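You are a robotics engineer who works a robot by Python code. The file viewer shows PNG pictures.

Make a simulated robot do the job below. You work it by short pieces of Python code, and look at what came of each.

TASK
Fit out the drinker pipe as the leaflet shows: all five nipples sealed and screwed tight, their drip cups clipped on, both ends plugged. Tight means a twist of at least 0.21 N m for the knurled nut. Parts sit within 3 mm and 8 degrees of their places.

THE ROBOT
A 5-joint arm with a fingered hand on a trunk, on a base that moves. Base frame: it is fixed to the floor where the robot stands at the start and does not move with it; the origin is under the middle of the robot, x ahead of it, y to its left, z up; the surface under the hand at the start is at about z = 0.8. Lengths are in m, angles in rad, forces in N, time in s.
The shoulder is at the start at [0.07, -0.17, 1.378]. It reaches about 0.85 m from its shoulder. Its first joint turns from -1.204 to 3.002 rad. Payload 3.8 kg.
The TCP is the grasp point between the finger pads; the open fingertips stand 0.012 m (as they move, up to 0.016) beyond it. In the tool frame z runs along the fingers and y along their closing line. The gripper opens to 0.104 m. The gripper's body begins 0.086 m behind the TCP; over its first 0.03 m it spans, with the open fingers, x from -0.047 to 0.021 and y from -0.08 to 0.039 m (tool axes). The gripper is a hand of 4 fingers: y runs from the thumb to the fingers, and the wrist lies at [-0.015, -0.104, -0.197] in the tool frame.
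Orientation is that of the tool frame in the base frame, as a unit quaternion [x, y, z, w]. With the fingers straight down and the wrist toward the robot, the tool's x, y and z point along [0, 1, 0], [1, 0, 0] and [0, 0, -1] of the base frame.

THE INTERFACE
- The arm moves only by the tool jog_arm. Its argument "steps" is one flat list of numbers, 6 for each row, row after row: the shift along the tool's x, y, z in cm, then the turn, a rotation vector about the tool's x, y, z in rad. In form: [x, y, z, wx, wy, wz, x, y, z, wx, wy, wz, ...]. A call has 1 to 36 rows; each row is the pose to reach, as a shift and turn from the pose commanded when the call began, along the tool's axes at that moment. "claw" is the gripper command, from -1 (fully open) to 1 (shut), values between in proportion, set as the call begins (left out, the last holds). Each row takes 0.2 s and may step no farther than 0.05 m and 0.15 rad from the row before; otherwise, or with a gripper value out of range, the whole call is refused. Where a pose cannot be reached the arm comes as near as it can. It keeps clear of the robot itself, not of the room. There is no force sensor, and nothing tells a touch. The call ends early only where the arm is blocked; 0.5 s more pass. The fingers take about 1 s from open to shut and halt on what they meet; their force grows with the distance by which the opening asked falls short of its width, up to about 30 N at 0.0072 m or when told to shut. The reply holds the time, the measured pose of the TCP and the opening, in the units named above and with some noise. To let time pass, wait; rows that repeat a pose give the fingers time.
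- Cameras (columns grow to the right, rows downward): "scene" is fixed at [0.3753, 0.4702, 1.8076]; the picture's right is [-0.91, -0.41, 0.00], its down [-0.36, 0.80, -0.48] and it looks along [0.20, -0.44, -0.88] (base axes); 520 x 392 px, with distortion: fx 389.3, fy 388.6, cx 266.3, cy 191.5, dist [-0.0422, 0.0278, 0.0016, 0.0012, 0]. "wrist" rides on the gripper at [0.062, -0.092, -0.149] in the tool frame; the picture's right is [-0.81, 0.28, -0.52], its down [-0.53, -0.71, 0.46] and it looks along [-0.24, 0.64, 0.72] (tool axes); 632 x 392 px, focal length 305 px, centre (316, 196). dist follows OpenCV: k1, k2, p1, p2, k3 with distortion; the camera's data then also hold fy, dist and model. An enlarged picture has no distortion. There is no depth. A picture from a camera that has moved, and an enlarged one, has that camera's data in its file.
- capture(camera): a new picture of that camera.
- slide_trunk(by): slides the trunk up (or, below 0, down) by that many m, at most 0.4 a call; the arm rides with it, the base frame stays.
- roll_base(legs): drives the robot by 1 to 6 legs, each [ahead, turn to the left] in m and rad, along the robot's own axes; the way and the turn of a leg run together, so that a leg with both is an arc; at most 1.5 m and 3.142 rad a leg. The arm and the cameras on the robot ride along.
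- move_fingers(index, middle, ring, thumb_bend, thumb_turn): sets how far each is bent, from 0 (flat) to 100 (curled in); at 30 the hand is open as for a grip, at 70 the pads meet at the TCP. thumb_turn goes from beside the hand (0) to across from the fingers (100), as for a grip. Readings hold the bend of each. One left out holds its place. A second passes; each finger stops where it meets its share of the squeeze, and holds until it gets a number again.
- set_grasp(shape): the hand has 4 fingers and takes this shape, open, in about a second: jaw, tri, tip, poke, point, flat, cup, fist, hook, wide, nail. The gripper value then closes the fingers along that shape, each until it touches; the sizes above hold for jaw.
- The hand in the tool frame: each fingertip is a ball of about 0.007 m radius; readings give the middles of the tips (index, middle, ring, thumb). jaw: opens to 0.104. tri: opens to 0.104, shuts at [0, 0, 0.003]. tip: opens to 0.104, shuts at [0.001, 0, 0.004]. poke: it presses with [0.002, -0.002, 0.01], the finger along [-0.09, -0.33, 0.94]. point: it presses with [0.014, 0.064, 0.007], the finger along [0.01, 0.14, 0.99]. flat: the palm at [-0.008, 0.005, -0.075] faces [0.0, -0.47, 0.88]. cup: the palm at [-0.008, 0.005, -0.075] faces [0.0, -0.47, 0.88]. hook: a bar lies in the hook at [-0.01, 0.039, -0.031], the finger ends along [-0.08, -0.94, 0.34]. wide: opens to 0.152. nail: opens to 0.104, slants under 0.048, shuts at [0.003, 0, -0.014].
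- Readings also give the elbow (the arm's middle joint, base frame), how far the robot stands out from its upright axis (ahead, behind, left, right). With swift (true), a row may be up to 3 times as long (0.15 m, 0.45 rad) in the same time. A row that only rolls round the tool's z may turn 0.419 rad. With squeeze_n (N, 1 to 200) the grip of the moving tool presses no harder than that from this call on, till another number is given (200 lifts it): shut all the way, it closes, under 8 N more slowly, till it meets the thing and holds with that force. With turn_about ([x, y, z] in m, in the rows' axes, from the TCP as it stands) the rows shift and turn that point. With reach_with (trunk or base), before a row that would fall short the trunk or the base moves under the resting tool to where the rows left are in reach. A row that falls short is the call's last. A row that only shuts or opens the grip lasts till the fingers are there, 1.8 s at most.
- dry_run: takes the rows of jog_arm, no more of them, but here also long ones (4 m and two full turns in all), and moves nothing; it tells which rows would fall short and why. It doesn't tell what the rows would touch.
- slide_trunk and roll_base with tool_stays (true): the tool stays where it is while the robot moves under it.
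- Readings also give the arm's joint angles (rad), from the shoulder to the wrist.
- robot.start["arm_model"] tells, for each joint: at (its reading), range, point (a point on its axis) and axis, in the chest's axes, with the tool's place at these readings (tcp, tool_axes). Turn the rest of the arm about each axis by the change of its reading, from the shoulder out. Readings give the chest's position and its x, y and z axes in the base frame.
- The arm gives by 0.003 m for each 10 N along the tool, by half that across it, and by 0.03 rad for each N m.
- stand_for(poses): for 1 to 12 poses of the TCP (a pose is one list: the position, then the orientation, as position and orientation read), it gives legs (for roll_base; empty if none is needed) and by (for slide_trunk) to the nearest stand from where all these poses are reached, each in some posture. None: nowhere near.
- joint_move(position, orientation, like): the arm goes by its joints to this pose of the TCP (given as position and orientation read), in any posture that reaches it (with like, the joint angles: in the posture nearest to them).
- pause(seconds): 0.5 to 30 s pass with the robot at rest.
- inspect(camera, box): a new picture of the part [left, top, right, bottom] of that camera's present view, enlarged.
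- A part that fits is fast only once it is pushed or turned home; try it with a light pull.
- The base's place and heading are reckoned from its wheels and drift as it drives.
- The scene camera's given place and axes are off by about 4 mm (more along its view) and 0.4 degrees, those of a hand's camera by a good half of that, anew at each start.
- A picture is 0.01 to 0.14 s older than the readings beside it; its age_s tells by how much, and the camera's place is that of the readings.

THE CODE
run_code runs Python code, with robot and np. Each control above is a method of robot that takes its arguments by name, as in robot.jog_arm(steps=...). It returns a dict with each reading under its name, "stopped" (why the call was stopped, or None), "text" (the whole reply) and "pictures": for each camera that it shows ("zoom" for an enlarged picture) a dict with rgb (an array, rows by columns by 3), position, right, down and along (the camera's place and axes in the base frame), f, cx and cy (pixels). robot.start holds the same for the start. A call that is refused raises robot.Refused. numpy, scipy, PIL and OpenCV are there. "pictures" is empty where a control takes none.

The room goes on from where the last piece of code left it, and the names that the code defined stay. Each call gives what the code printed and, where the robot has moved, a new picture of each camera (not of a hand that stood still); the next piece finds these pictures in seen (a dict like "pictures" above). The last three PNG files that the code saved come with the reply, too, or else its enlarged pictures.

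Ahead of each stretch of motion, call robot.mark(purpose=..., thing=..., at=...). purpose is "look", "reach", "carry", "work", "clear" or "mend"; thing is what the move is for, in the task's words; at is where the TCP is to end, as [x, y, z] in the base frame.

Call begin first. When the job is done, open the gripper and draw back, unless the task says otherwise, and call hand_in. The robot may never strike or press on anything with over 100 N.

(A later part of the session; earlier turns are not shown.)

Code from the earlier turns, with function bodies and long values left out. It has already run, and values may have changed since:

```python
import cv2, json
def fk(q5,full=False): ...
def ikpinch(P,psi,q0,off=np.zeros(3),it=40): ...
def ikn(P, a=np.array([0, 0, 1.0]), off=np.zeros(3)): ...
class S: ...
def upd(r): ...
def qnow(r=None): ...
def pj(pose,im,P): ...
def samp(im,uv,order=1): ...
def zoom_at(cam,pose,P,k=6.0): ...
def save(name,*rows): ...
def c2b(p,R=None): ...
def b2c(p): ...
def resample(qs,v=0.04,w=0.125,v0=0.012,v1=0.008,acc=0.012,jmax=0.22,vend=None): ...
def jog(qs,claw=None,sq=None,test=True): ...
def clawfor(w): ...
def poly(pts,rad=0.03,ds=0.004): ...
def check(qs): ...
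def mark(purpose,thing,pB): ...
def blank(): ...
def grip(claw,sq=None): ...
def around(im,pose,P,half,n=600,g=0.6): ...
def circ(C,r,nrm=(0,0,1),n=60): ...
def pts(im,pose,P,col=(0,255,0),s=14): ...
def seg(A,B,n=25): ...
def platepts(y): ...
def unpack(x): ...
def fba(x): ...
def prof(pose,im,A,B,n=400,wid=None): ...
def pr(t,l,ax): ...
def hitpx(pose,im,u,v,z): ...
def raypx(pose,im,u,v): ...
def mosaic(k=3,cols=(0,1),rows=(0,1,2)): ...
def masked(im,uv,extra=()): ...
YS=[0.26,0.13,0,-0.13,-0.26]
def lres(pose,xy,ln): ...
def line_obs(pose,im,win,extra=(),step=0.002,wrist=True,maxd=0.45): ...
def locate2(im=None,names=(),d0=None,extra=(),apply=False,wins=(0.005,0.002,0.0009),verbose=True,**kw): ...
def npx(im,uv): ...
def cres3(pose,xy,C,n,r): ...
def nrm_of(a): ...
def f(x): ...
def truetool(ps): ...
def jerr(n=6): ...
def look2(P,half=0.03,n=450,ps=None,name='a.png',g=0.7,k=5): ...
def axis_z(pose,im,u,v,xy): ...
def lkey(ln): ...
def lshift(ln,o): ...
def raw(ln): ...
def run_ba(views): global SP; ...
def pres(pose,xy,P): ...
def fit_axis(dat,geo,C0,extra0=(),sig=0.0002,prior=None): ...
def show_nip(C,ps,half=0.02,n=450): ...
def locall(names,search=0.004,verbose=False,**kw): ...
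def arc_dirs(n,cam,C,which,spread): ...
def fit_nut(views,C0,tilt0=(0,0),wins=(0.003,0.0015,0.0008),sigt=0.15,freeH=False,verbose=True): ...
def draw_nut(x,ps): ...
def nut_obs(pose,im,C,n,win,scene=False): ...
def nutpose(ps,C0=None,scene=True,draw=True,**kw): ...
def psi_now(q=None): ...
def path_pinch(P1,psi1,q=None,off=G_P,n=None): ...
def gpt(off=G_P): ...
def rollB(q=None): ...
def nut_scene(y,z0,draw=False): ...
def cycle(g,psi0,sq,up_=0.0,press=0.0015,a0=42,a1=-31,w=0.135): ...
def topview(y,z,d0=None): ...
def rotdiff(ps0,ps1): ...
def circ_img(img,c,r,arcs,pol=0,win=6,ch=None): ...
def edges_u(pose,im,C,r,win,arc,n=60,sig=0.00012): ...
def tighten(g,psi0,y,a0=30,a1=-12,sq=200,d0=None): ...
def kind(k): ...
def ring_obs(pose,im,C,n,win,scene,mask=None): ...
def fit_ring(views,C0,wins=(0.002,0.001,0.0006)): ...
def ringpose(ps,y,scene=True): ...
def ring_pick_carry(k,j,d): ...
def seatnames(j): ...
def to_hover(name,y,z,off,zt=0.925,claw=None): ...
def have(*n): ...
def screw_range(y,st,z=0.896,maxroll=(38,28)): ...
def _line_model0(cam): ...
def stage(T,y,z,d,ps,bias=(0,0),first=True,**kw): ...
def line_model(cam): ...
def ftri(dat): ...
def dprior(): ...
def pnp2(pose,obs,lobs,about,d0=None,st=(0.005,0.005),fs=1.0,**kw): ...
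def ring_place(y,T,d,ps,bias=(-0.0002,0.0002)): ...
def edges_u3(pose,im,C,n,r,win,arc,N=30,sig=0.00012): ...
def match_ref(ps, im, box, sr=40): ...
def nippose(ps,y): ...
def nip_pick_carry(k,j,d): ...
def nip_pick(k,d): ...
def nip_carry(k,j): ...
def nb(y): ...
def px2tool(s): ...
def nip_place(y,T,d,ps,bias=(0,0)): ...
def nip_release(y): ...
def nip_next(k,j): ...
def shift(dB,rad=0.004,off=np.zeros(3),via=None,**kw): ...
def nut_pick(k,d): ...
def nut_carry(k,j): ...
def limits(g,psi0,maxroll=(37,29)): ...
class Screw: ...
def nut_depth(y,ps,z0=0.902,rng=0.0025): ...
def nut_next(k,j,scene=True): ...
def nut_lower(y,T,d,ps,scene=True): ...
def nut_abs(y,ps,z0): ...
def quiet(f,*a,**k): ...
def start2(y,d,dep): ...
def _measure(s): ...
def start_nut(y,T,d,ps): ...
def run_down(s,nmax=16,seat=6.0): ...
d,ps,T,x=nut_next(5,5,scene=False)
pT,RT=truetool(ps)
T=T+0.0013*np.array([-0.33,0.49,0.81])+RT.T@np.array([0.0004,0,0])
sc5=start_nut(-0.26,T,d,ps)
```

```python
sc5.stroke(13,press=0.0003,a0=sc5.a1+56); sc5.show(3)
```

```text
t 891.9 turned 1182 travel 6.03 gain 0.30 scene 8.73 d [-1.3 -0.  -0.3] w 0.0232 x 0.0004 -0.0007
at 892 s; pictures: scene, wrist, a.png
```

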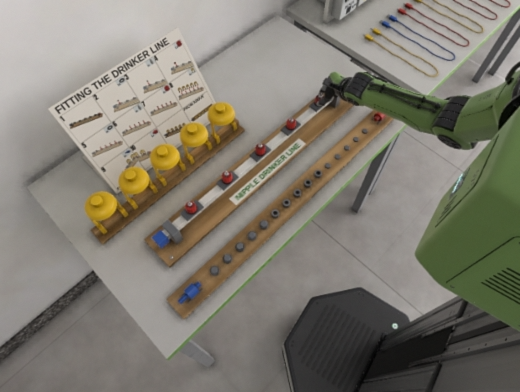

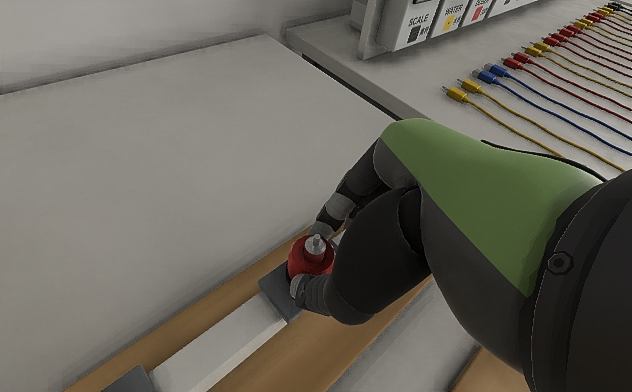

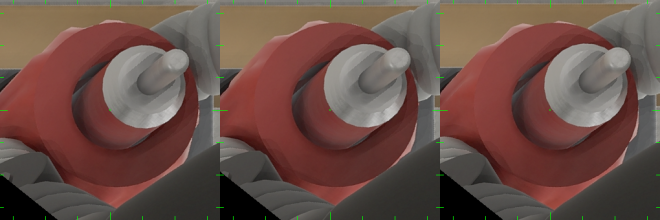

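```python
G_T=np.array([-0.0012,0.0008,0.003])
def phase(y,ps,ztop=0.9003,cam='wrist'):
    im=zoom_at(cam,ps,(0,y,0.892),k=5 if cam=='wrist' else 6); v_=around(im,ps,(0,y,0.890),0.024,480,1.0); I=v_['rgb'].astype(np.float32)
    red=np.clip(((I[...,0]-I[...,1])/(I[...,0]+12)-0.27)/0.1,0,1)
    th=np.linspace(0,2*np.pi,145)
    def mask(phi,dx,dy):
        m=np.zeros((480,480),np.uint8); rr=0.0131+0.00072*np.cos(12*(th-phi)); C=np.array([dx,y+dy,0])
        for z,r_ in [(ztop,0.01245+0*th),(ztop-0.0215,0.01245+0*th)]+[(z,rr) for z in np.linspace(ztop-0.0025,ztop-0.019,12)]:
            P=C+np.stack([r_*np.cos(th),r_*np.sin(th),z+0*th],1); cv2.fillPoly(m,[np.round((pj(ps,v_,P)-.5)*16).astype(np.int32)],255,cv2.LINE_AA,4)
        return m.astype(np.float32)/255
    phis=np.radians(np.arange(0,30,1.)); ms=np.array([mask(p_,0,0) for p_ in phis]); mm=ms.mean(0)
    band=cv2.dilate(((mm>0.02)&(mm<0.98)).astype(np.uint8),np.ones((7,7),np.uint8))>0
    inner=cv2.erode((mm>0.98).astype(np.uint8),np.ones((13,13),np.uint8))>0; ring_=(cv2.erode(inner.astype(np.uint8),np.ones((9,9),np.uint8))==0)&inner
    vis=cv2.GaussianBlur((red*ring_).astype(np.float32),(0,0),9)/(cv2.GaussianBlur(ring_.astype(np.float32),(0,0),9)+1e-6)>0.85
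    w=band&vis; best=None
    for sx in range(-8,9,2):
        for sy in range(-8,9,2):
            r2_=np.roll(red,(sy,sx),(0,1))[w]; e=((ms[:,w]-r2_)**2).mean(1)
            if best is None or e.min()<best.min(): best=e
    k=best.argmin(); return int(k),round(float(best.min()/best.max()),2)
print('phase before',phase(-0.26,sc5.ps))
mark('reach','knurled nut',(0,-0.26,0.895)); grip(clawfor(0.038))
def psi_nom(y,z=0.892):
    q,e,yaw=ikn(b2c((0,y,z)),off=G_T); return psi_now(q)
PS5=psi_nom(-0.26); g=gpt()
q1=path_pinch(g+[0,0,0.03],psi_now()+0.1); q2=path_pinch(g+[0,0,0.05],PS5+np.radians(24),q=q1[-1])
jog(resample(np.vstack([q1,q2[1:]]),v0=0.008,v1=0.015)); upd(robot.set_grasp(shape='tri'))
d,ps=locate2(wins=(0.004,0.0015,0.0009),d0=dprior(),verbose=False)
gT=np.array([0,-0.26,0.8928])-d[:3]
jog(resample(path_pinch(gT,PS5+np.radians(24),off=G_T),v=0.012,v0=0.005,v1=0.005),claw=clawfor(0.038)); print('roll',rollB())
d,ps=locate2(wins=(0.004,0.0015,0.0009),d0=dprior(),verbose=False); pT,RT=truetool(ps); print(pT+RT@G_T,'phase',phase(-0.26,ps),nut_depth(-0.26,ps,0.9003))
look2((0,-0.26,0.893),half=0.036,n=450,ps=ps,k=3.5)
```

```text
phase before (19, 0.57)
width 0.0376 bend [55.0, 93.0, 95.0, 55.0, 100.0] tips [[0.0002, 0.0262, 0.0036], [-0.009, -0.0033, -0.0473], [-0.0253, -0.0073, -0.0559], [0.0001, -0.0277, 0.0037]]
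locate2 dt [-1.34  0.7   0.16] rot [ 0.07 -0.02 -0.17] sd [0.23 0.23 0.28]
roll -14.635166804316508
locate2 dt [-1.42  1.85 -0.49] rot [ 0.07 -0.1  -0.  ] sd [0.18 0.16 0.31]
[-0.0001 -0.2588  0.8921] phase (17, 0.73) 8.78
at 901 s; pictures: scene, wrist, a.png
```

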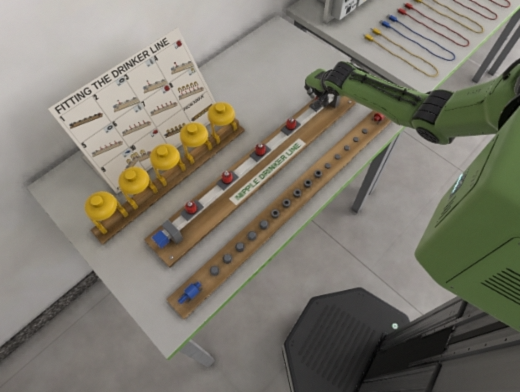

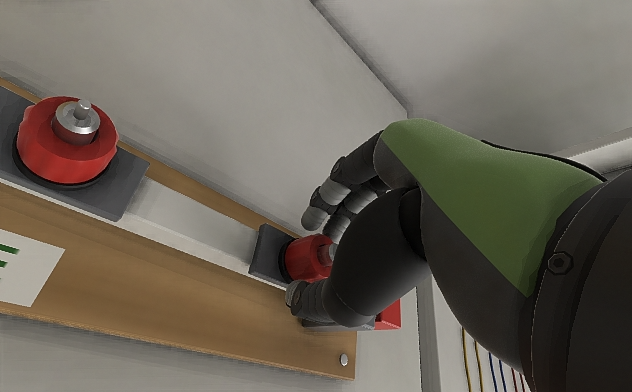

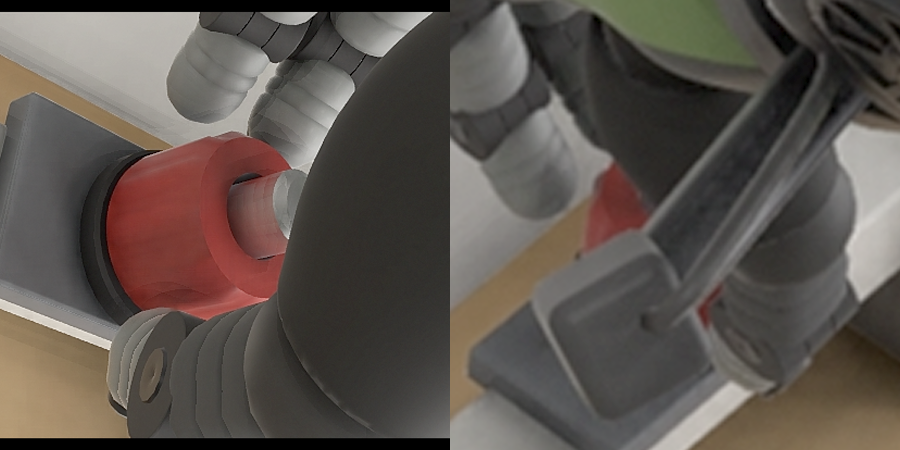

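```python
import inspect as _i
print(np.degrees([psi_now(S.q),PS5]),gT,gpt(G_T))
qs=path_pinch(gT,PS5-np.radians(12),off=G_T); print(len(qs),rollB(qs[-1]))
d0,ps0=locate2(wins=(0.004,0.0015,0.0009),d0=dprior(),verbose=False); print('phase',phase(-0.26,ps0))
mark('work','knurled nut 5',gT+d0[:3])
grip(1,200)
d1,ps1=locate2(wins=(0.004,0.0015,0.0009),d0=dprior(),verbose=False); print('phase',phase(-0.26,ps1))
look2((0,-0.26,0.895),ps=ps1)
```

```text
[-12.7561 -36.7561] [ 0.0013 -0.2607  0.8926] [ 0.0013 -0.2607  0.8926]
32 9.88336660105947
locate2 dt [-1.42  1.85 -0.5 ] rot [ 0.07 -0.1  -0.  ] sd [0.18 0.16 0.31]
phase (17, 0.72)
width 0.0205 bend [63.0, 63.0, 96.0, 62.0, 100.0] tips [[0.0093, 0.0162, 0.0033], [-0.0089, 0.0169, 0.0028], [-0.0253, -0.0067, -0.057], [-0.0001, -0.0169, 0.0022]]
locate2 dt [-1.52  1.19 -0.7 ] rot [ 0.08 -0.04 -0.  ] sd [0.18 0.16 0.32]
phase (16, 0.8)
at 902 s; pictures: scene, wrist, a.png
```

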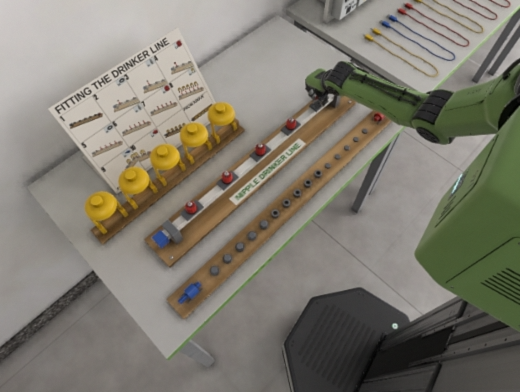

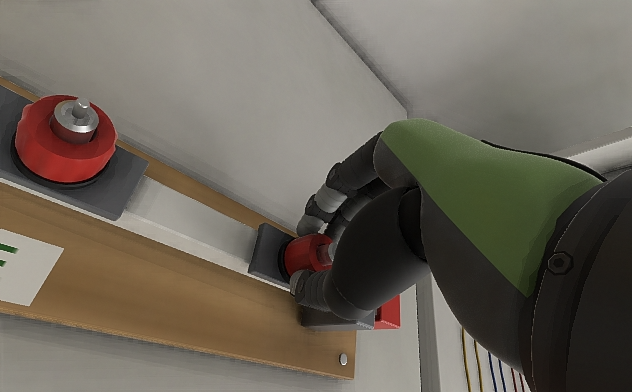

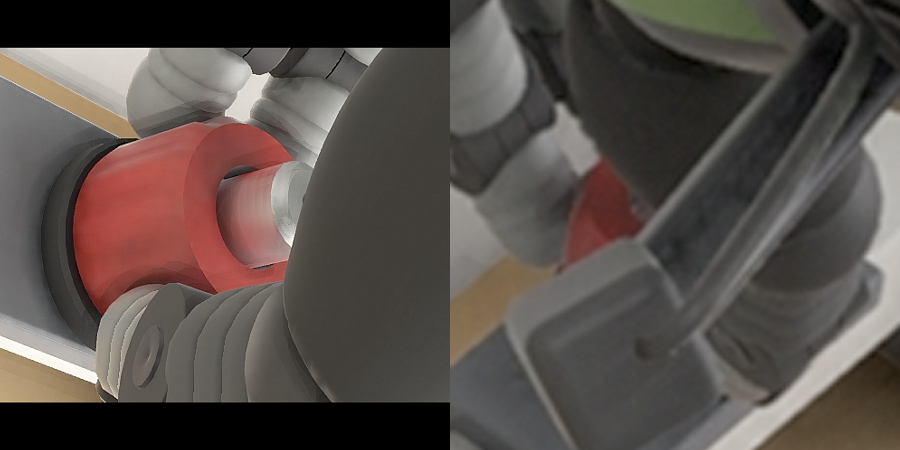

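```python
def tw(y,psi,w=0.08):
    jog(resample(path_pinch(gT,psi,off=G_T),w=w,v0=0.02,v1=0.015))
    print('tips',S.r['fingertips'],'dprior',np.round(dprior()[:3]*1e3,1),np.round(np.degrees(dprior()[3:]),2))
    d,ps=locate2(wins=(0.004,0.0015,0.0009),d0=dprior(),verbose=False); print('phase',phase(y,ps)); return d,ps
v_before=S.v['rgb'].copy()
d2,ps2=tw(-0.26,PS5+np.radians(6))
look2((0,-0.26,0.895),ps=ps2); save('a.png',[v_before,S.v['rgb']])
```

```text
tips [[0.0087, 0.0129, 0.0036], [-0.0083, 0.0158, 0.0028], [-0.0251, -0.0046, -0.0651], [-0.0004, -0.0171, 0.0031]] dprior [-1.2  0.3 -1.2] [ 0.07  0.24 -0.08]
locate2 dt [-2.25  0.64 -1.01] rot [-0.02  0.09  0.3 ] sd [0.15 0.15 0.35]
phase (16, 0.8)
at 903 s; pictures: scene, wrist, a.png
```

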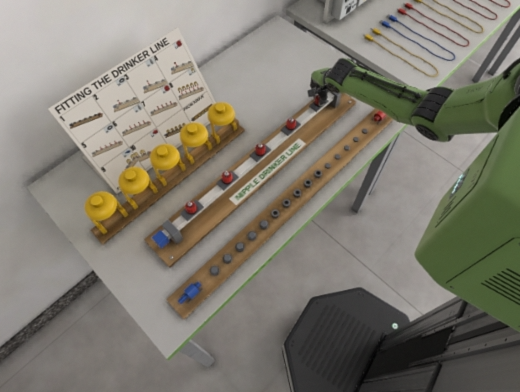

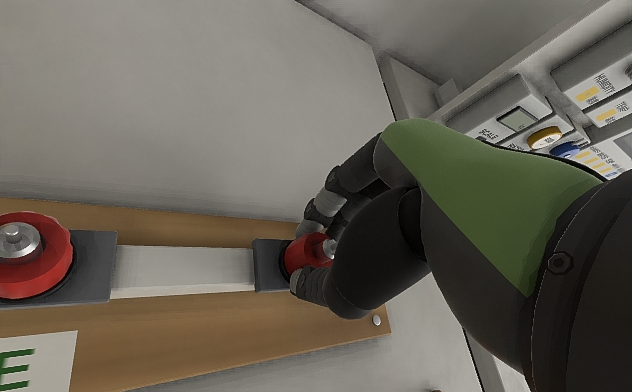

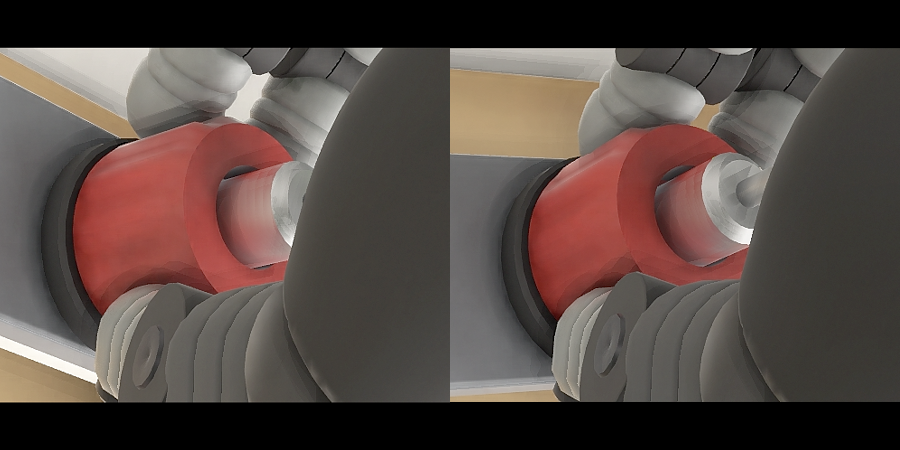

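```python
def mkview(rgb,ps,P,half):
    n=rgb.shape[0]; d=(np.asarray(P,float)-ps[1])@ps[0]; f=n/2/half*d[2]
    return dict(rgb=rgb,f=f,cx=n/2-f*d[0]/d[2],cy=n/2-f*d[1]/d[2])
def unwrap(v_,ps,y,a0=20,a1=200,C=(0,0)):
    th=np.radians(np.arange(a0,a1,0.2)); zs=np.arange(0.9003,0.8783,-0.0001)
    side=np.stack([C[0]+0.0131*np.cos(th)[None]+0*zs[:,None],y+C[1]+0.0131*np.sin(th)[None]+0*zs[:,None],zs[:,None]+0*th[None]],-1)
    rs=np.arange(0.007,0.0131,0.0001)
    top=np.stack([C[0]+rs[:,None]*np.cos(th)[None],y+C[1]+rs[:,None]*np.sin(th)[None],0.9003+0*rs[:,None]+0*th[None]],-1)
    I=np.nan_to_num(samp(v_,pj(ps,v_,np.concatenate([top,side],0))))
    g=I[...,0]; hp=g-cv2.GaussianBlur(g,(0,0),25); return np.clip(128+hp*7,0,255).astype(np.uint8)
vb=mkview(v_before,ps1,(0,-0.26,0.895),0.03)
U0=unwrap(vb,ps1,-0.26);U1=unwrap(S.v,ps2,-0.26)
from PIL import Image
Image.fromarray(np.vstack([U0,U1])).save('a.png')
```

```text
at 903 s; pictures: a.png
```

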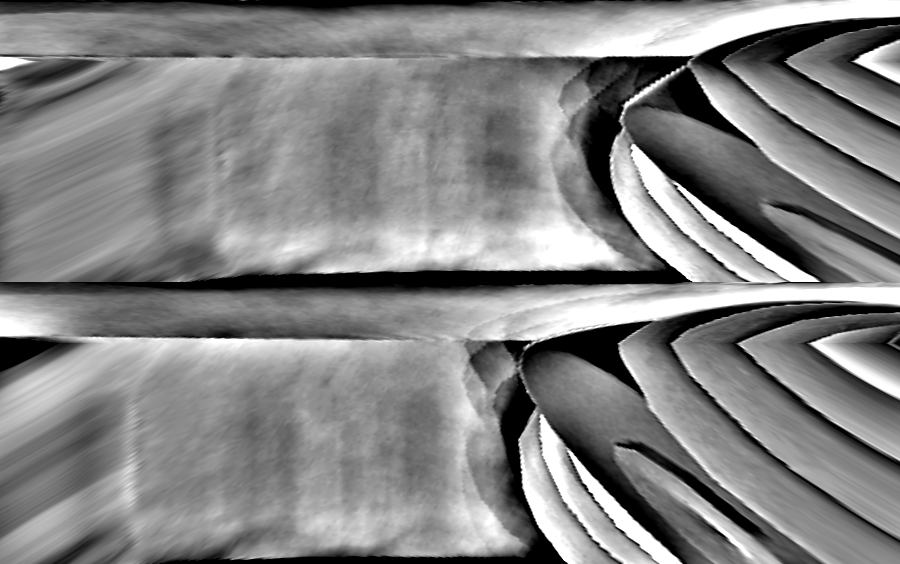

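```python
d3,ps3=tw(-0.26,PS5-np.radians(12))
look2((0,-0.26,0.895),ps=ps3); U2=unwrap(S.v,ps3,-0.26)
Image.fromarray(np.vstack([U0,U1,U2])).save('b.png')
```

```text
tips [[0.0087, 0.0119, 0.0025], [-0.0098, 0.0159, 0.0031], [-0.0251, -0.0046, -0.0651], [-0.0009, -0.0173, 0.0032]] dprior [-1.   0.1 -0.4] [-0.06  0.45 -0.08]
locate2 dt [-2.58  1.25  0.54] rot [-0.04  0.43  0.27] sd [0.17 0.12 0.42]
phase (16, 0.57)
at 905 s; pictures: scene, wrist, a.png, b.png
```

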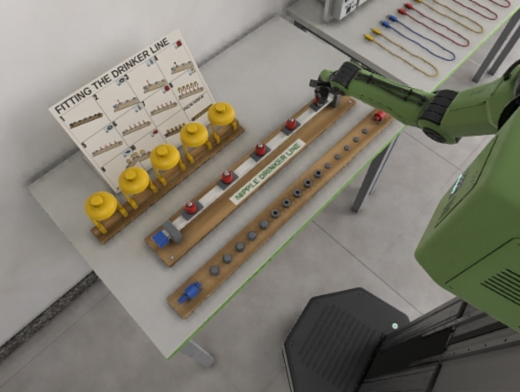

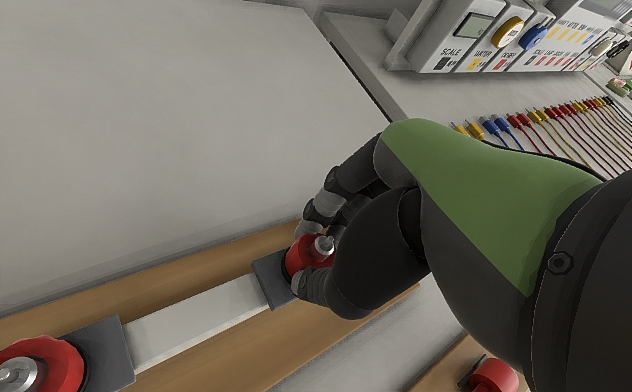

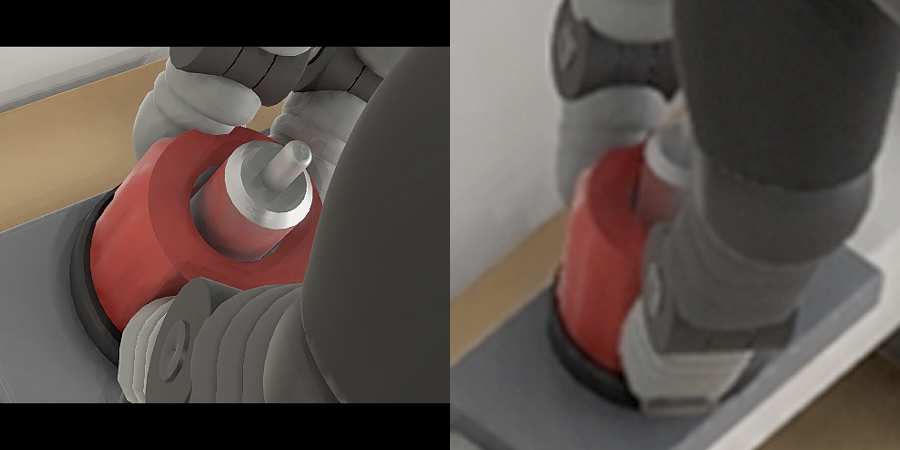

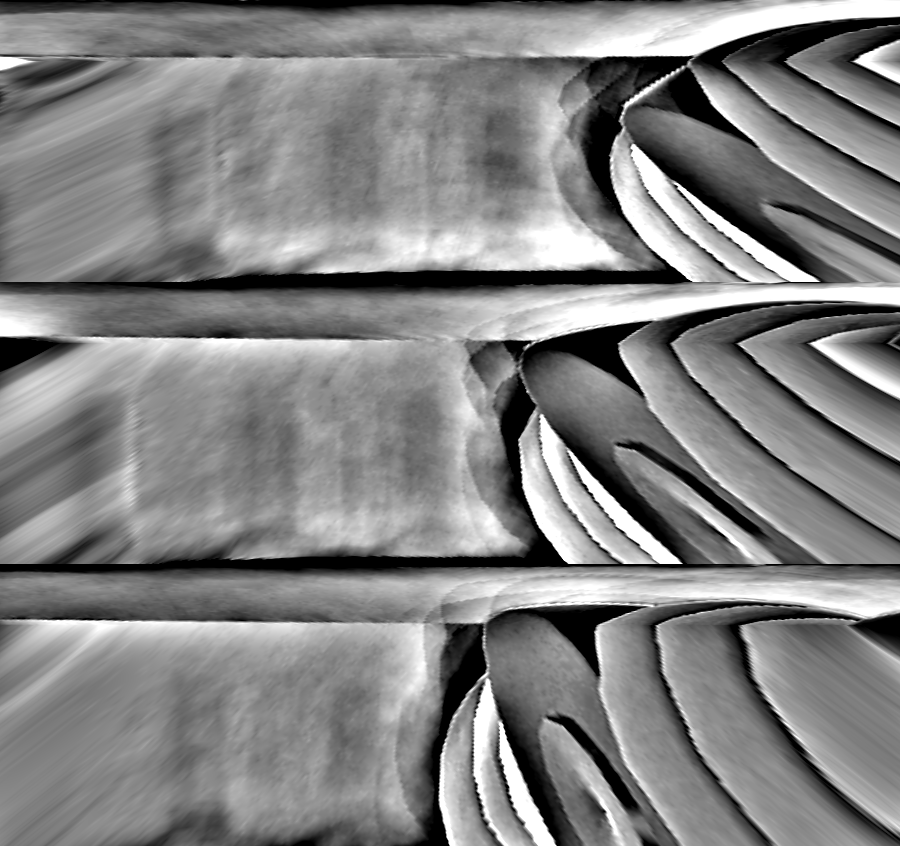

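```python
def endview(y):
    d,ps=locate2(wins=(0.004,0.0015,0.0009),d0=dprior(),verbose=False)
    look2((0,y,0.895),ps=ps); U=unwrap(S.v,ps,y,UA[0],UA[1]); ph=phase(y,ps); print('phase',ph,'tips',S.r['fingertips'])
    return dict(d=d,ps=ps,v=S.v,U=U,ph=ph)
def tristroke(y,PS,a0=15,a1=-12,back=True):
    if back:
        grip(clawfor(0.037),200)
        jog(resample(path_pinch(gT,PS+np.radians(a0),off=G_T),w=0.125,v0=0.03,v1=0.02))
    grip(1,200)
    jog(resample(path_pinch(gT,PS+np.radians(a1),off=G_T),w=0.08,v0=0.02,v1=0.015))
    return endview(y)
UA=(20,200)
E=[dict(d=d3,ps=ps3,v=S.v,U=U2)]
E.append(tristroke(-0.26,PS5))
save('a.png',[e['v']['rgb'] for e in E[-2:]]); Image.fromarray(np.vstack([e['U'] for e in E[-2:]])).save('b.png')
```

```text
width 0.0395 bend [56.0, 56.0, 96.0, 53.0, 100.0] tips [[0.0092, 0.0258, 0.0036], [-0.0093, 0.0255, 0.0024], [-0.0248, -0.0068, -0.0576], [-0.0002, -0.0271, 0.002]]
width 0.0222 bend [64.0, 64.0, 96.0, 60.0, 100.0] tips [[0.0094, 0.0147, 0.0041], [-0.0086, 0.0163, 0.004], [-0.0253, -0.0069, -0.0563], [0.0004, -0.0192, 0.0024]]
locate2 dt [-2.49  0.83  0.7 ] rot [-0.03  0.33  0.34] sd [0.17 0.12 0.42]
phase (14, 0.78) tips [[0.0106, 0.0131, 0.0043], [-0.0125, 0.0138, 0.0024], [-0.0249, -0.0042, -0.0661], [-0.004, -0.0176, 0.0025]]
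at 911 s; pictures: scene, wrist, a.png, b.png
```

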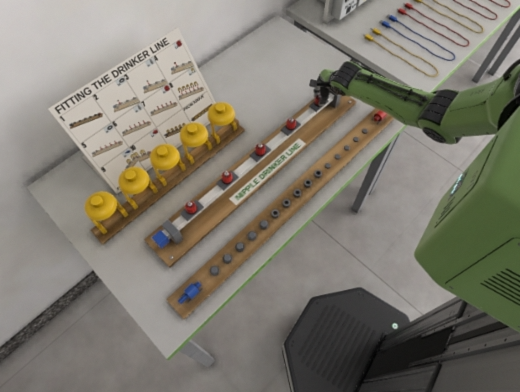

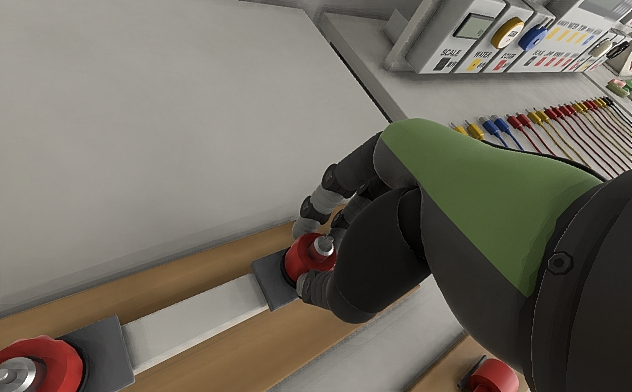

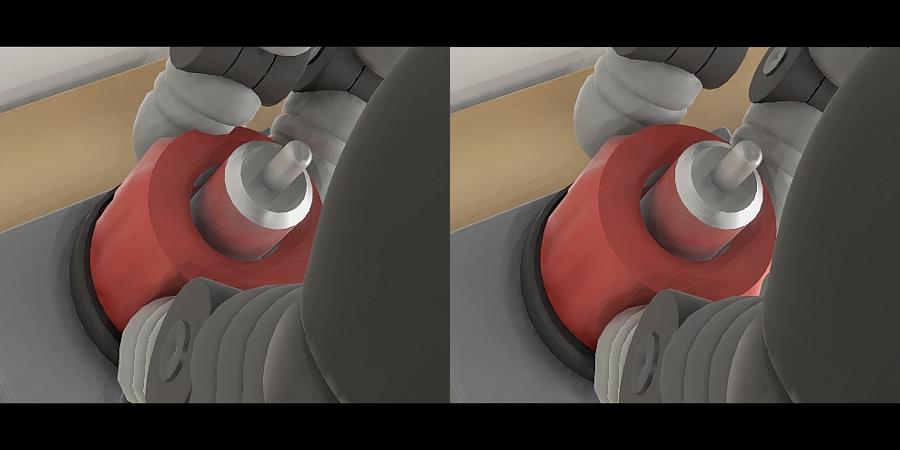

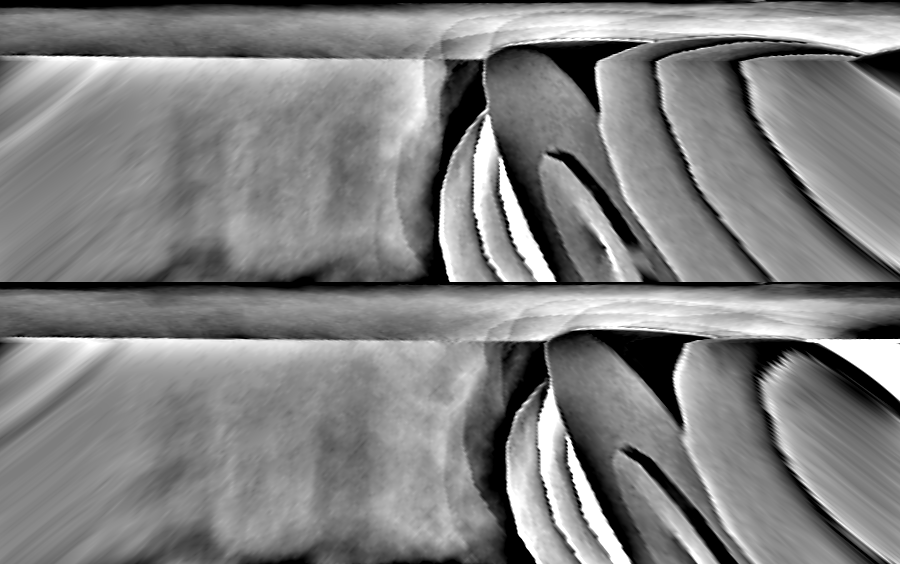

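```python
def meanq(n=6):
    return np.mean([robot.capture(camera='wrist')['joint angles'] for _ in range(n)],0)
def hold_meas(n=3):
    out=[]
    for _ in range(n):
        with quiet(): d,ps=locate2(wins=(0.003,0.0012,0.0009),d0=dprior(),verbose=False)
        out.append(d)
    return np.array(out)
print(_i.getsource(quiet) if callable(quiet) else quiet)
r=robot.capture(camera='wrist'); print([k for k in r.keys()])
```

```text
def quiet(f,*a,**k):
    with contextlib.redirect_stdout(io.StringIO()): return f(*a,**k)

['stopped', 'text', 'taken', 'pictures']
at 911 s; pictures: none, as the robot has not moved
```

```python
def hold_meas(n=3):
    return np.array([quiet(locate2,wins=(0.003,0.0012,0.0009),d0=dprior(),verbose=False)[0] for _ in range(n)])
def show(D): print('  dt',np.round(D[:,:3].mean(0)*1e3,2),'rot',np.round(np.degrees(D[:,3:].mean(0)),3),'sd',np.round(np.degrees(D[:,3:].std(0)),3))
DL=hold_meas(4); show(DL); qL=qnow().copy()
mark('clear','knurled nut 5',gT)
grip(clawfor(0.040),200)
DU=hold_meas(4); show(DU); qU=qnow().copy(); print('dq',qL-qU, 'cmd err',qU-S.q)
e=endview(-0.26); E.append(e); print(nut_depth(-0.26,e['ps'],0.9003))
save('a.png',[e['v']['rgb'] for e in E[-2:]]); Image.fromarray(np.vstack([e['U'] for e in E[-2:]])).save('b.png')
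```

```text
dt [-2.47  0.83  0.67] rot [-0.041  0.328  0.37 ] sd [0.    0.    0.001]
width 0.0401 bend [54.0, 55.0, 96.0, 55.0, 100.0] tips [[0.009, 0.0268, 0.0043], [-0.0088, 0.0272, 0.0038], [-0.0251, -0.0072, -0.0561], [-0.0003, -0.0281, 0.0033]]
  dt [-1.53  1.24  0.53] rot [ 0.254  0.084 -0.188] sd [0.    0.    0.002]
dq [-0.003  0.002  0.004 -0.004 -0.005] cmd err [ 0.004  -0.0022 -0.0003 -0.0073  0.0006]
locate2 dt [-1.52  1.24  0.53] rot [ 0.25  0.08 -0.18] sd [0.17 0.12 0.42]
phase (9, 0.82) tips [[0.009, 0.0268, 0.0043], [-0.0088, 0.0272, 0.0038], [-0.0251, -0.0072, -0.0561], [-0.0003, -0.0281, 0.0033]]
9.47
at 913 s; pictures: scene, wrist, a.png, b.png
```

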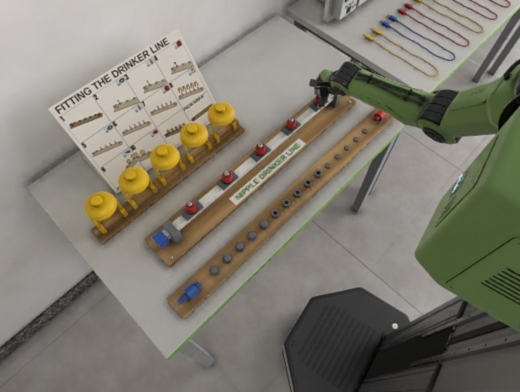

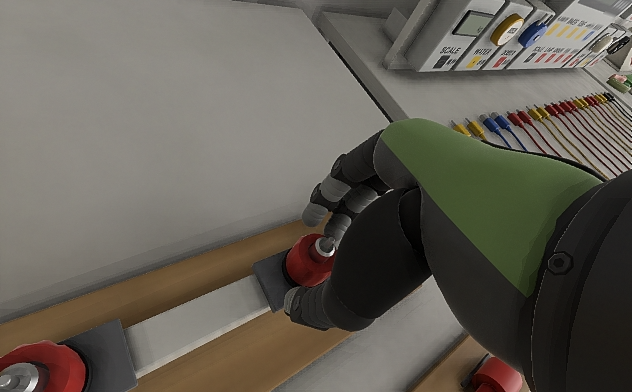

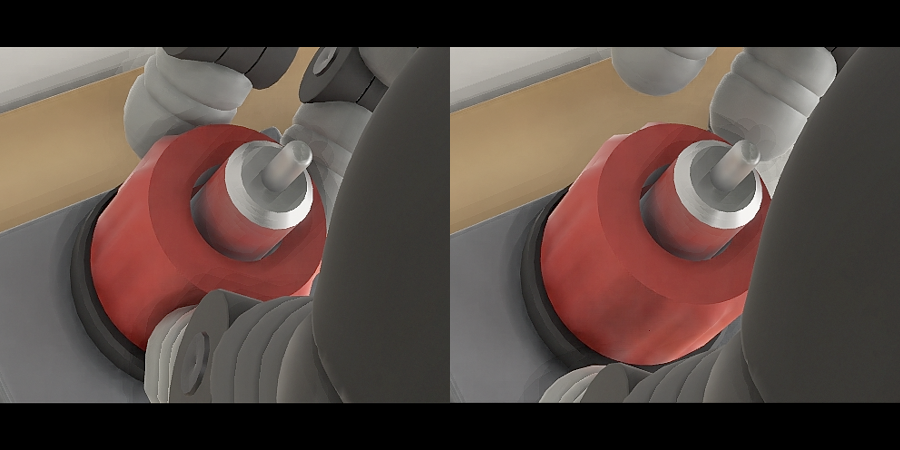

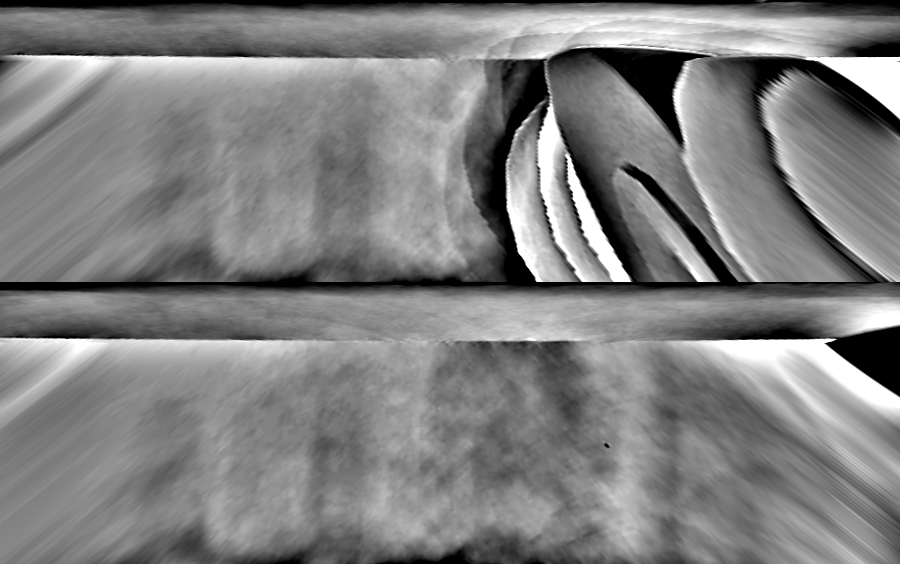

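```python
def path_pp(ptsB,psi1,off=G_T,rad=0.015,q=None,t0=0.0,t1=1.0):
    q=(S.q if q is None else q).copy(); p,R=fk(q); P=poly([c2b(p+R@off)]+[np.array(x,float) for x in ptsB],rad); psi0=psi_now(q); h=np.arctan2(S.CB[0][1,0],S.CB[0][0,0]); qs=[q]
    P=np.array(P); s=np.r_[0,np.cumsum(np.linalg.norm(np.diff(P,axis=0),axis=1))]; s/=s[-1]
    for i in range(1,len(P)):
        t=np.clip((s[i]-t0)/(t1-t0),0,1); t=t*t*(3-2*t)
        q,e,_=ikpinch(b2c(P[i]),psi0+(psi1-psi0)*t-h,q,off=off); assert e<1e-5,('ik',e,P[i]); qs.append(q)
    return np.array(qs)
PS4=psi_nom(-0.13); print(np.degrees([psi_nom(y) for y in YS[1:]]))
dlast=E[-1]['d']; p0=gpt(G_T); T4=np.array([0,-0.13,0.8925])+np.array([0,0.0008,0])-dlast[:3]
qs=path_pp([p0+[0,0,0.045],T4+[0,0,0.045],T4+[0,0,0.02]],PS4+np.radians(18),t0=0.1,t1=0.9)
print(len(qs),[round(rollB(q),1) for q in qs[::8]]); check(qs); rs=resample(qs); print(len(rs))
```

```text
[ 19.3335   1.7775 -16.7651 -36.7561]
50 [np.float64(9.9), np.float64(6.1), np.float64(0.8), np.float64(-5.0), np.float64(-10.6), np.float64(-13.6), np.float64(-12.4)]
11
at 913 s; pictures: none, as the robot has not moved
```

```python
def goto_nut(y,dprev,a0=18,z=0.8925,**kw):
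    PS=psi_nom(y); p0=gpt(G_T); T=np.array([0,y,z])-dprev[:3]
    qs=path_pp([np.r_[p0[:2],T[2]+0.045],T+[0,0,0.045],T],PS+np.radians(a0),t0=0.1,t1=0.8)
    mark('reach','knurled nut %d'%(YS.index(y)+1),np.array([0,y,z]))
    jog(resample(qs,vend=(0.015,0.008)),**kw)
    d,ps=locate2(wins=(0.004,0.0015,0.0009),d0=dprior(),verbose=False); pT,RT=truetool(ps); C=pT+RT@G_T
    print('grasp point',np.round((C-[0,y,0])*1e3,1),'roll',rollB()); return PS,T,d,ps,C
print(type(YS)); YS=list(YS)
PS4,gT,d,ps,C=goto_nut(-0.13,np.array([-0.0015,0.0008,0.0]))
look2((0,-0.13,0.895),ps=ps)
```

```text
<class 'list'>
locate2 dt [-0.69  0.59 -0.36] rot [0.17 0.23 0.17] sd [0.14 0.09 0.18]
grasp point [  0.8  -0.2 892.1] roll -11.798097983684254
at 916 s; pictures: scene, wrist, a.png
```

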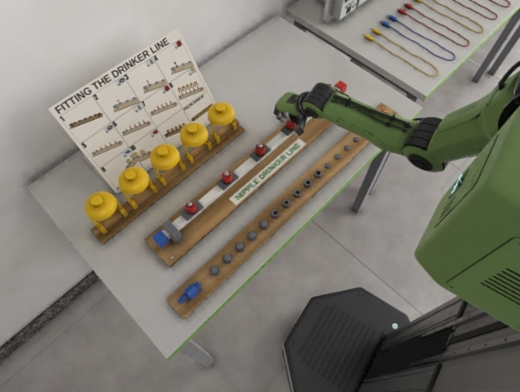

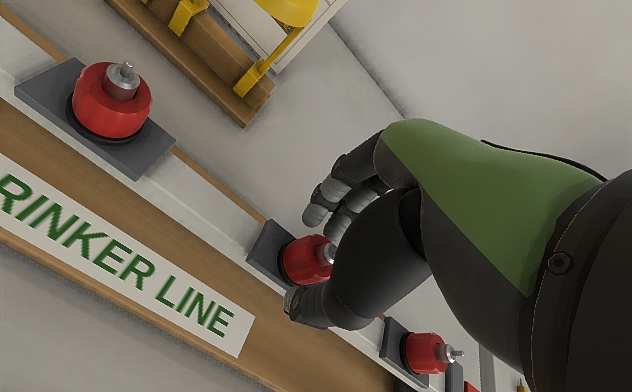

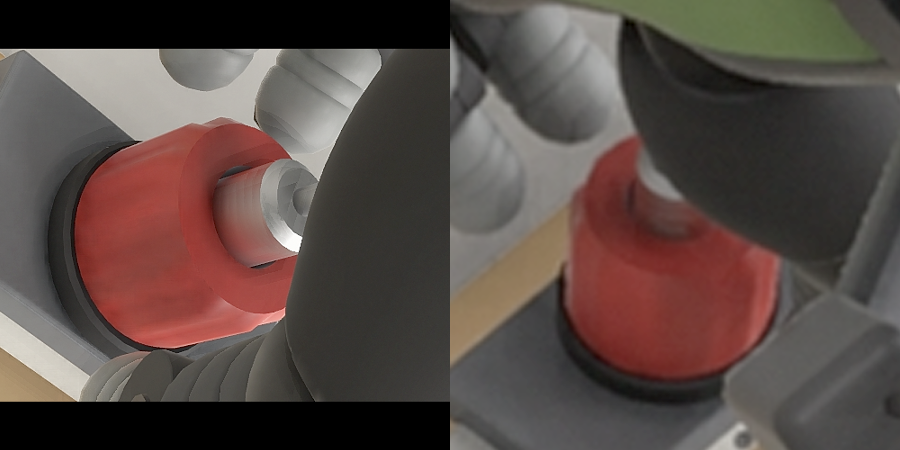

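```python
UA=(30,210)
E=[quiet(endview,-0.13)]
mark('work','knurled nut 4',(0,-0.13,0.8925))
E.append(tristroke(-0.13,PS4,a1=-9,back=False))
save('a.png',[e['v']['rgb'] for e in E[-2:]]); Image.fromarray(np.vstack([e['U'] for e in E[-2:]])).save('b.png')
```

```text
width 0.02 bend [63.0, 64.0, 96.0, 61.0, 100.0] tips [[0.0087, 0.0156, 0.0043], [-0.0086, 0.0158, 0.0038], [-0.0252, -0.007, -0.0576], [-0.0004, -0.0178, 0.0026]]
locate2 dt [-0.66  1.43 -0.27] rot [-0.11 -0.01  0.49] sd [0.18 0.13 0.33]
phase (23, 0.58) tips [[0.0092, 0.0124, 0.0041], [-0.006, 0.0154, 0.0031], [-0.0246, -0.0051, -0.0658], [0.001, -0.0184, 0.0036]]
at 919 s; pictures: scene, wrist, a.png, b.png
```

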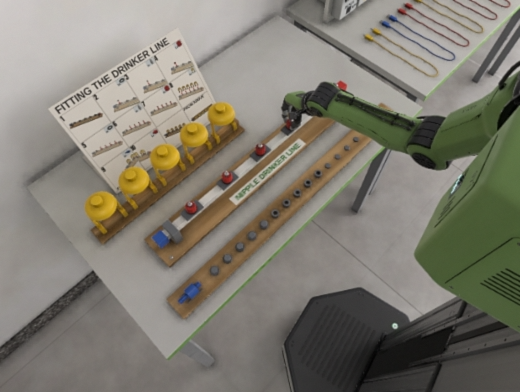

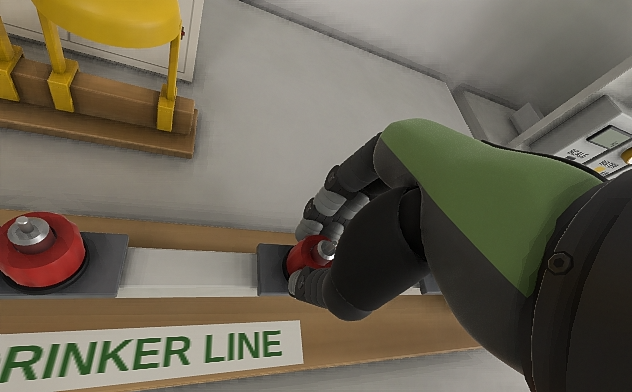

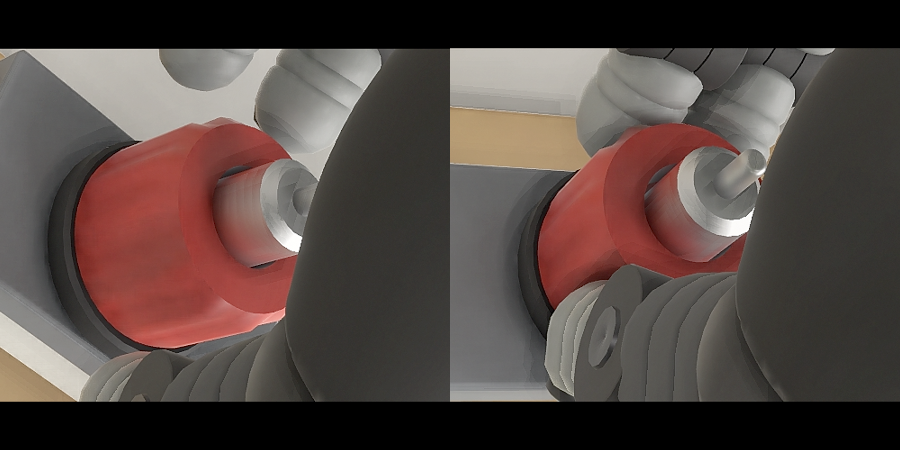

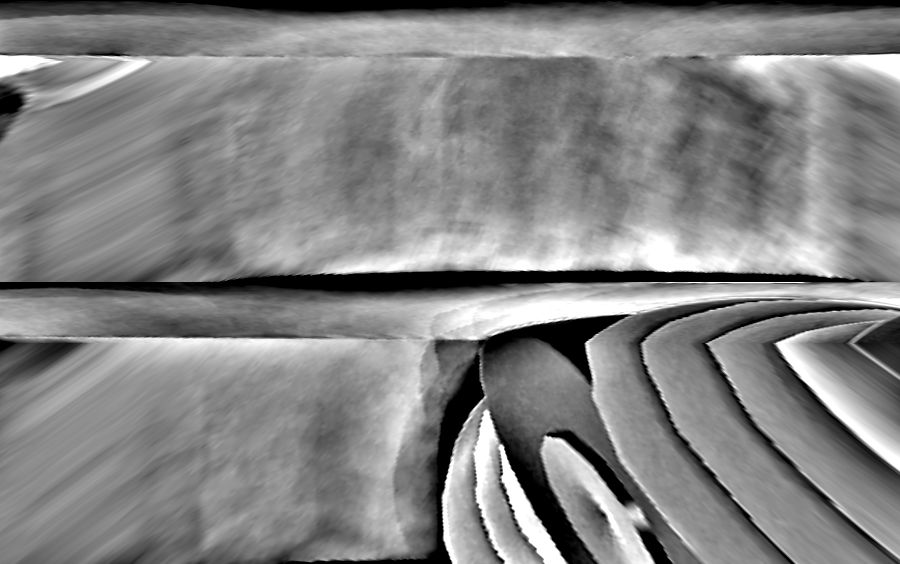

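```python
print(E[0]['ph'])
E.append(tristroke(-0.13,PS4,a0=15,a1=-9))
save('a.png',[e['v']['rgb'] for e in E[-2:]]); Image.fromarray(np.vstack([e['U'] for e in E[-2:]])).save('b.png')
```

```text
(1, 0.87)
width 0.0376 bend [56.0, 56.0, 95.0, 56.0, 100.0] tips [[0.0092, 0.0268, 0.0044], [-0.0076, 0.0255, 0.0044], [-0.0243, -0.0073, -0.0562], [0.0, -0.027, 0.0029]]
width 0.0217 bend [63.0, 63.0, 95.0, 59.0, 100.0] tips [[0.009, 0.0164, 0.0045], [-0.0092, 0.016, 0.0034], [-0.0243, -0.0073, -0.0562], [-0.0001, -0.0218, 0.0026]]
locate2 dt [-1.63  1.12 -0.41] rot [-0.11 -0.02  0.49] sd [0.16 0.11 0.32]
phase (20, 0.58) tips [[0.0104, 0.0141, 0.0031], [-0.0129, 0.0134, 0.0031], [-0.0251, -0.0041, -0.0663], [-0.0044, -0.0182, 0.0018]]
at 925 s; pictures: scene, wrist, a.png, b.png
```

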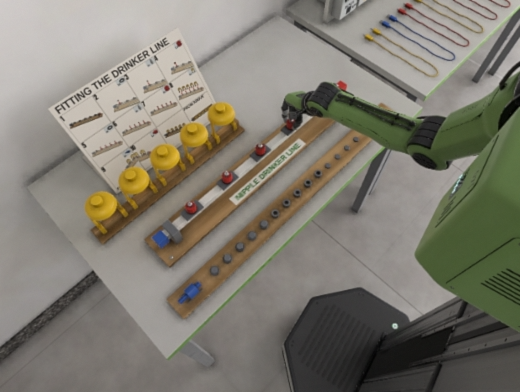

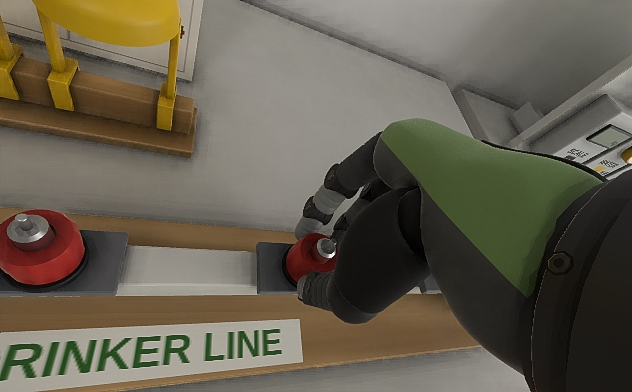

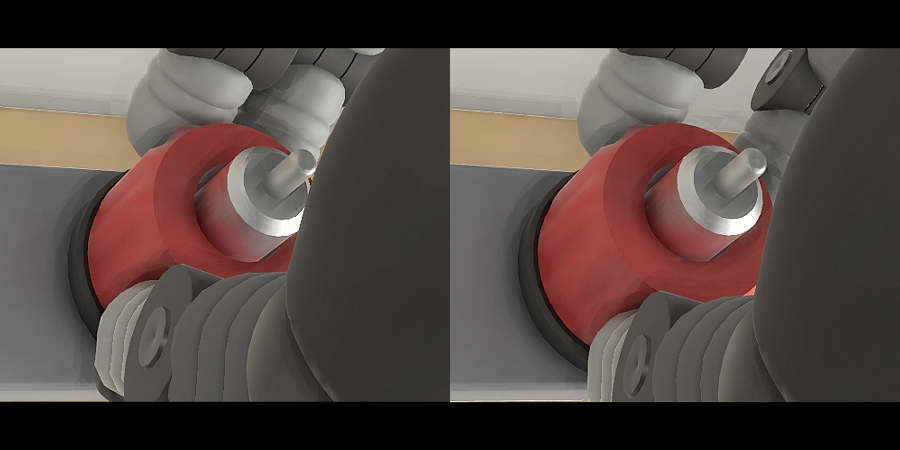

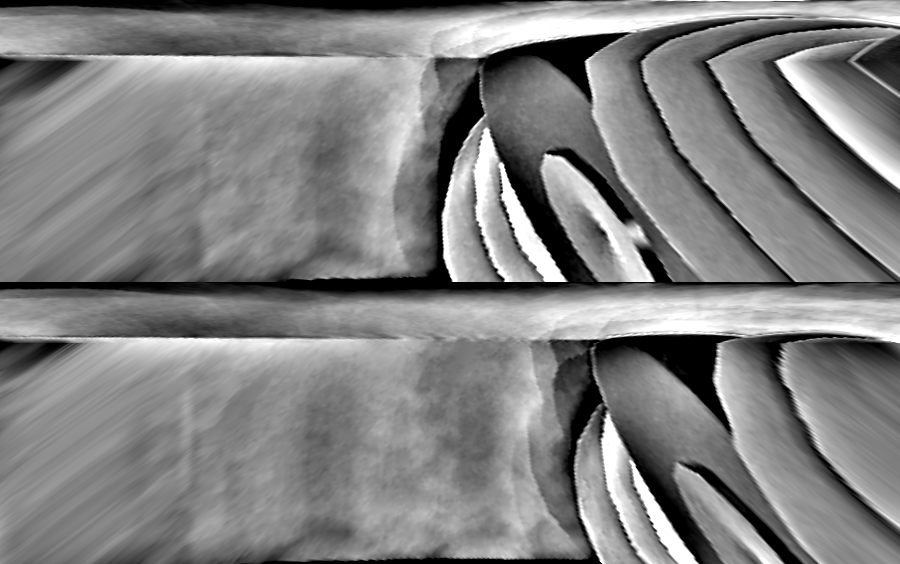

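```python
def release_meas():
    DL=hold_meas(1); qL=qnow().copy(); mark('clear','knurled nut',gT)
    grip(clawfor(0.040),200); DU=hold_meas(1); qU=qnow().copy()
    dd=(DL-DU)[0]; print('loaded-unloaded dt',np.round(dd[:3]*1e3,2),'rot',np.round(np.degrees(dd[3:]),2),'dq',np.round(qL-qU,3),'-> Nm',round(dd[5]/0.03,2)); return DU[0]
dU=release_meas()
PS3,gT,d,ps,C=goto_nut(0.0,np.array([-0.0008,0.0006,0.0]))
UA=(45,225); E=[quiet(endview,0.0)]; print(E[0]['ph'])
```

```text
width 0.0421 bend [55.0, 55.0, 95.0, 53.0, 100.0] tips [[0.0097, 0.0277, 0.0028], [-0.0086, 0.0276, 0.0036], [-0.0253, -0.0073, -0.0552], [-0.0005, -0.0281, 0.0034]]
loaded-unloaded dt [-1.37  0.72 -0.24] rot [-0.11 -0.2   0.46] dq [-0.001 -0.001  0.     0.006 -0.005] -> Nm 0.27
locate2 dt [-0.21  1.07 -0.65] rot [-0.06  0.12 -0.  ] sd [0.16 0.12 0.16]
grasp point [  0.6   0.5 891.9] roll -12.399569938587398
(6, 0.84)
at 930 s; pictures: scene, wrist, a.png
```

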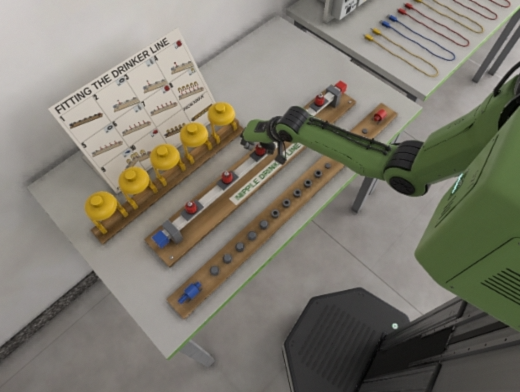

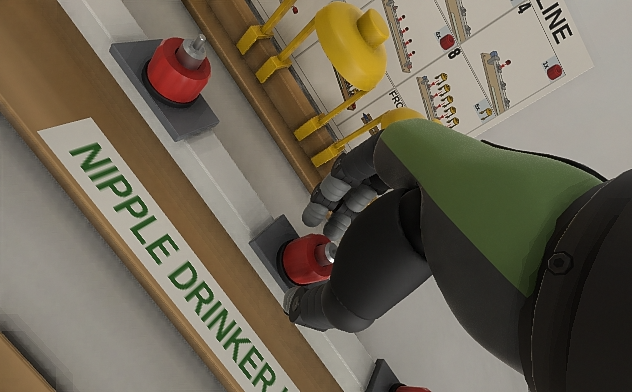

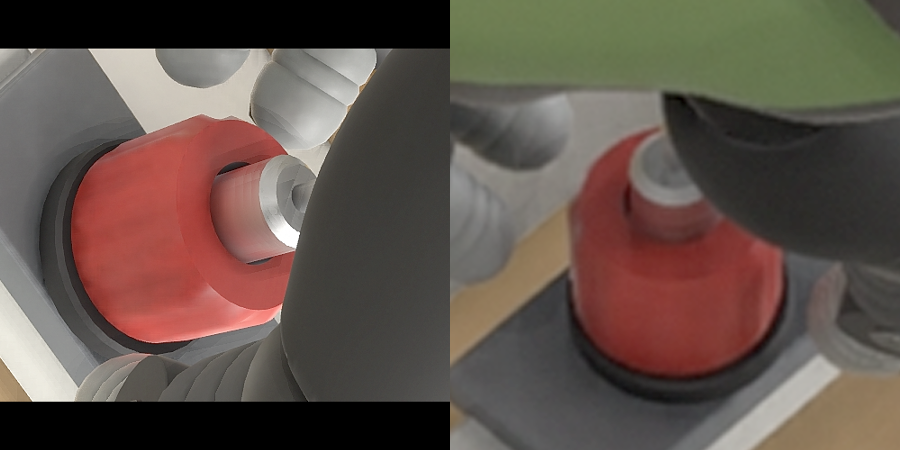

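```python
mark('work','knurled nut 3',(0,0,0.8925))
E.append(tristroke(0.0,PS3,a1=-9,back=False))
save('a.png',[e['v']['rgb'] for e in E[-2:]]); Image.fromarray(np.vstack([e['U'] for e in E[-2:]])).save('b.png')
```

```text
width 0.0216 bend [62.0, 63.0, 96.0, 61.0, 100.0] tips [[0.0087, 0.0169, 0.0037], [-0.009, 0.0158, 0.0039], [-0.0251, -0.0074, -0.0562], [-0.0003, -0.0174, 0.0023]]
locate2 dt [-1.64  0.89 -0.96] rot [-0.3   0.18  0.47] sd [0.14 0.13 0.2 ]
phase (3, 0.61) tips [[0.0105, 0.016, 0.0045], [-0.0094, 0.0168, 0.0031], [-0.0249, -0.0044, -0.0656], [-0.0048, -0.0159, 0.0019]]
at 934 s; pictures: scene, wrist, a.png, b.png
```

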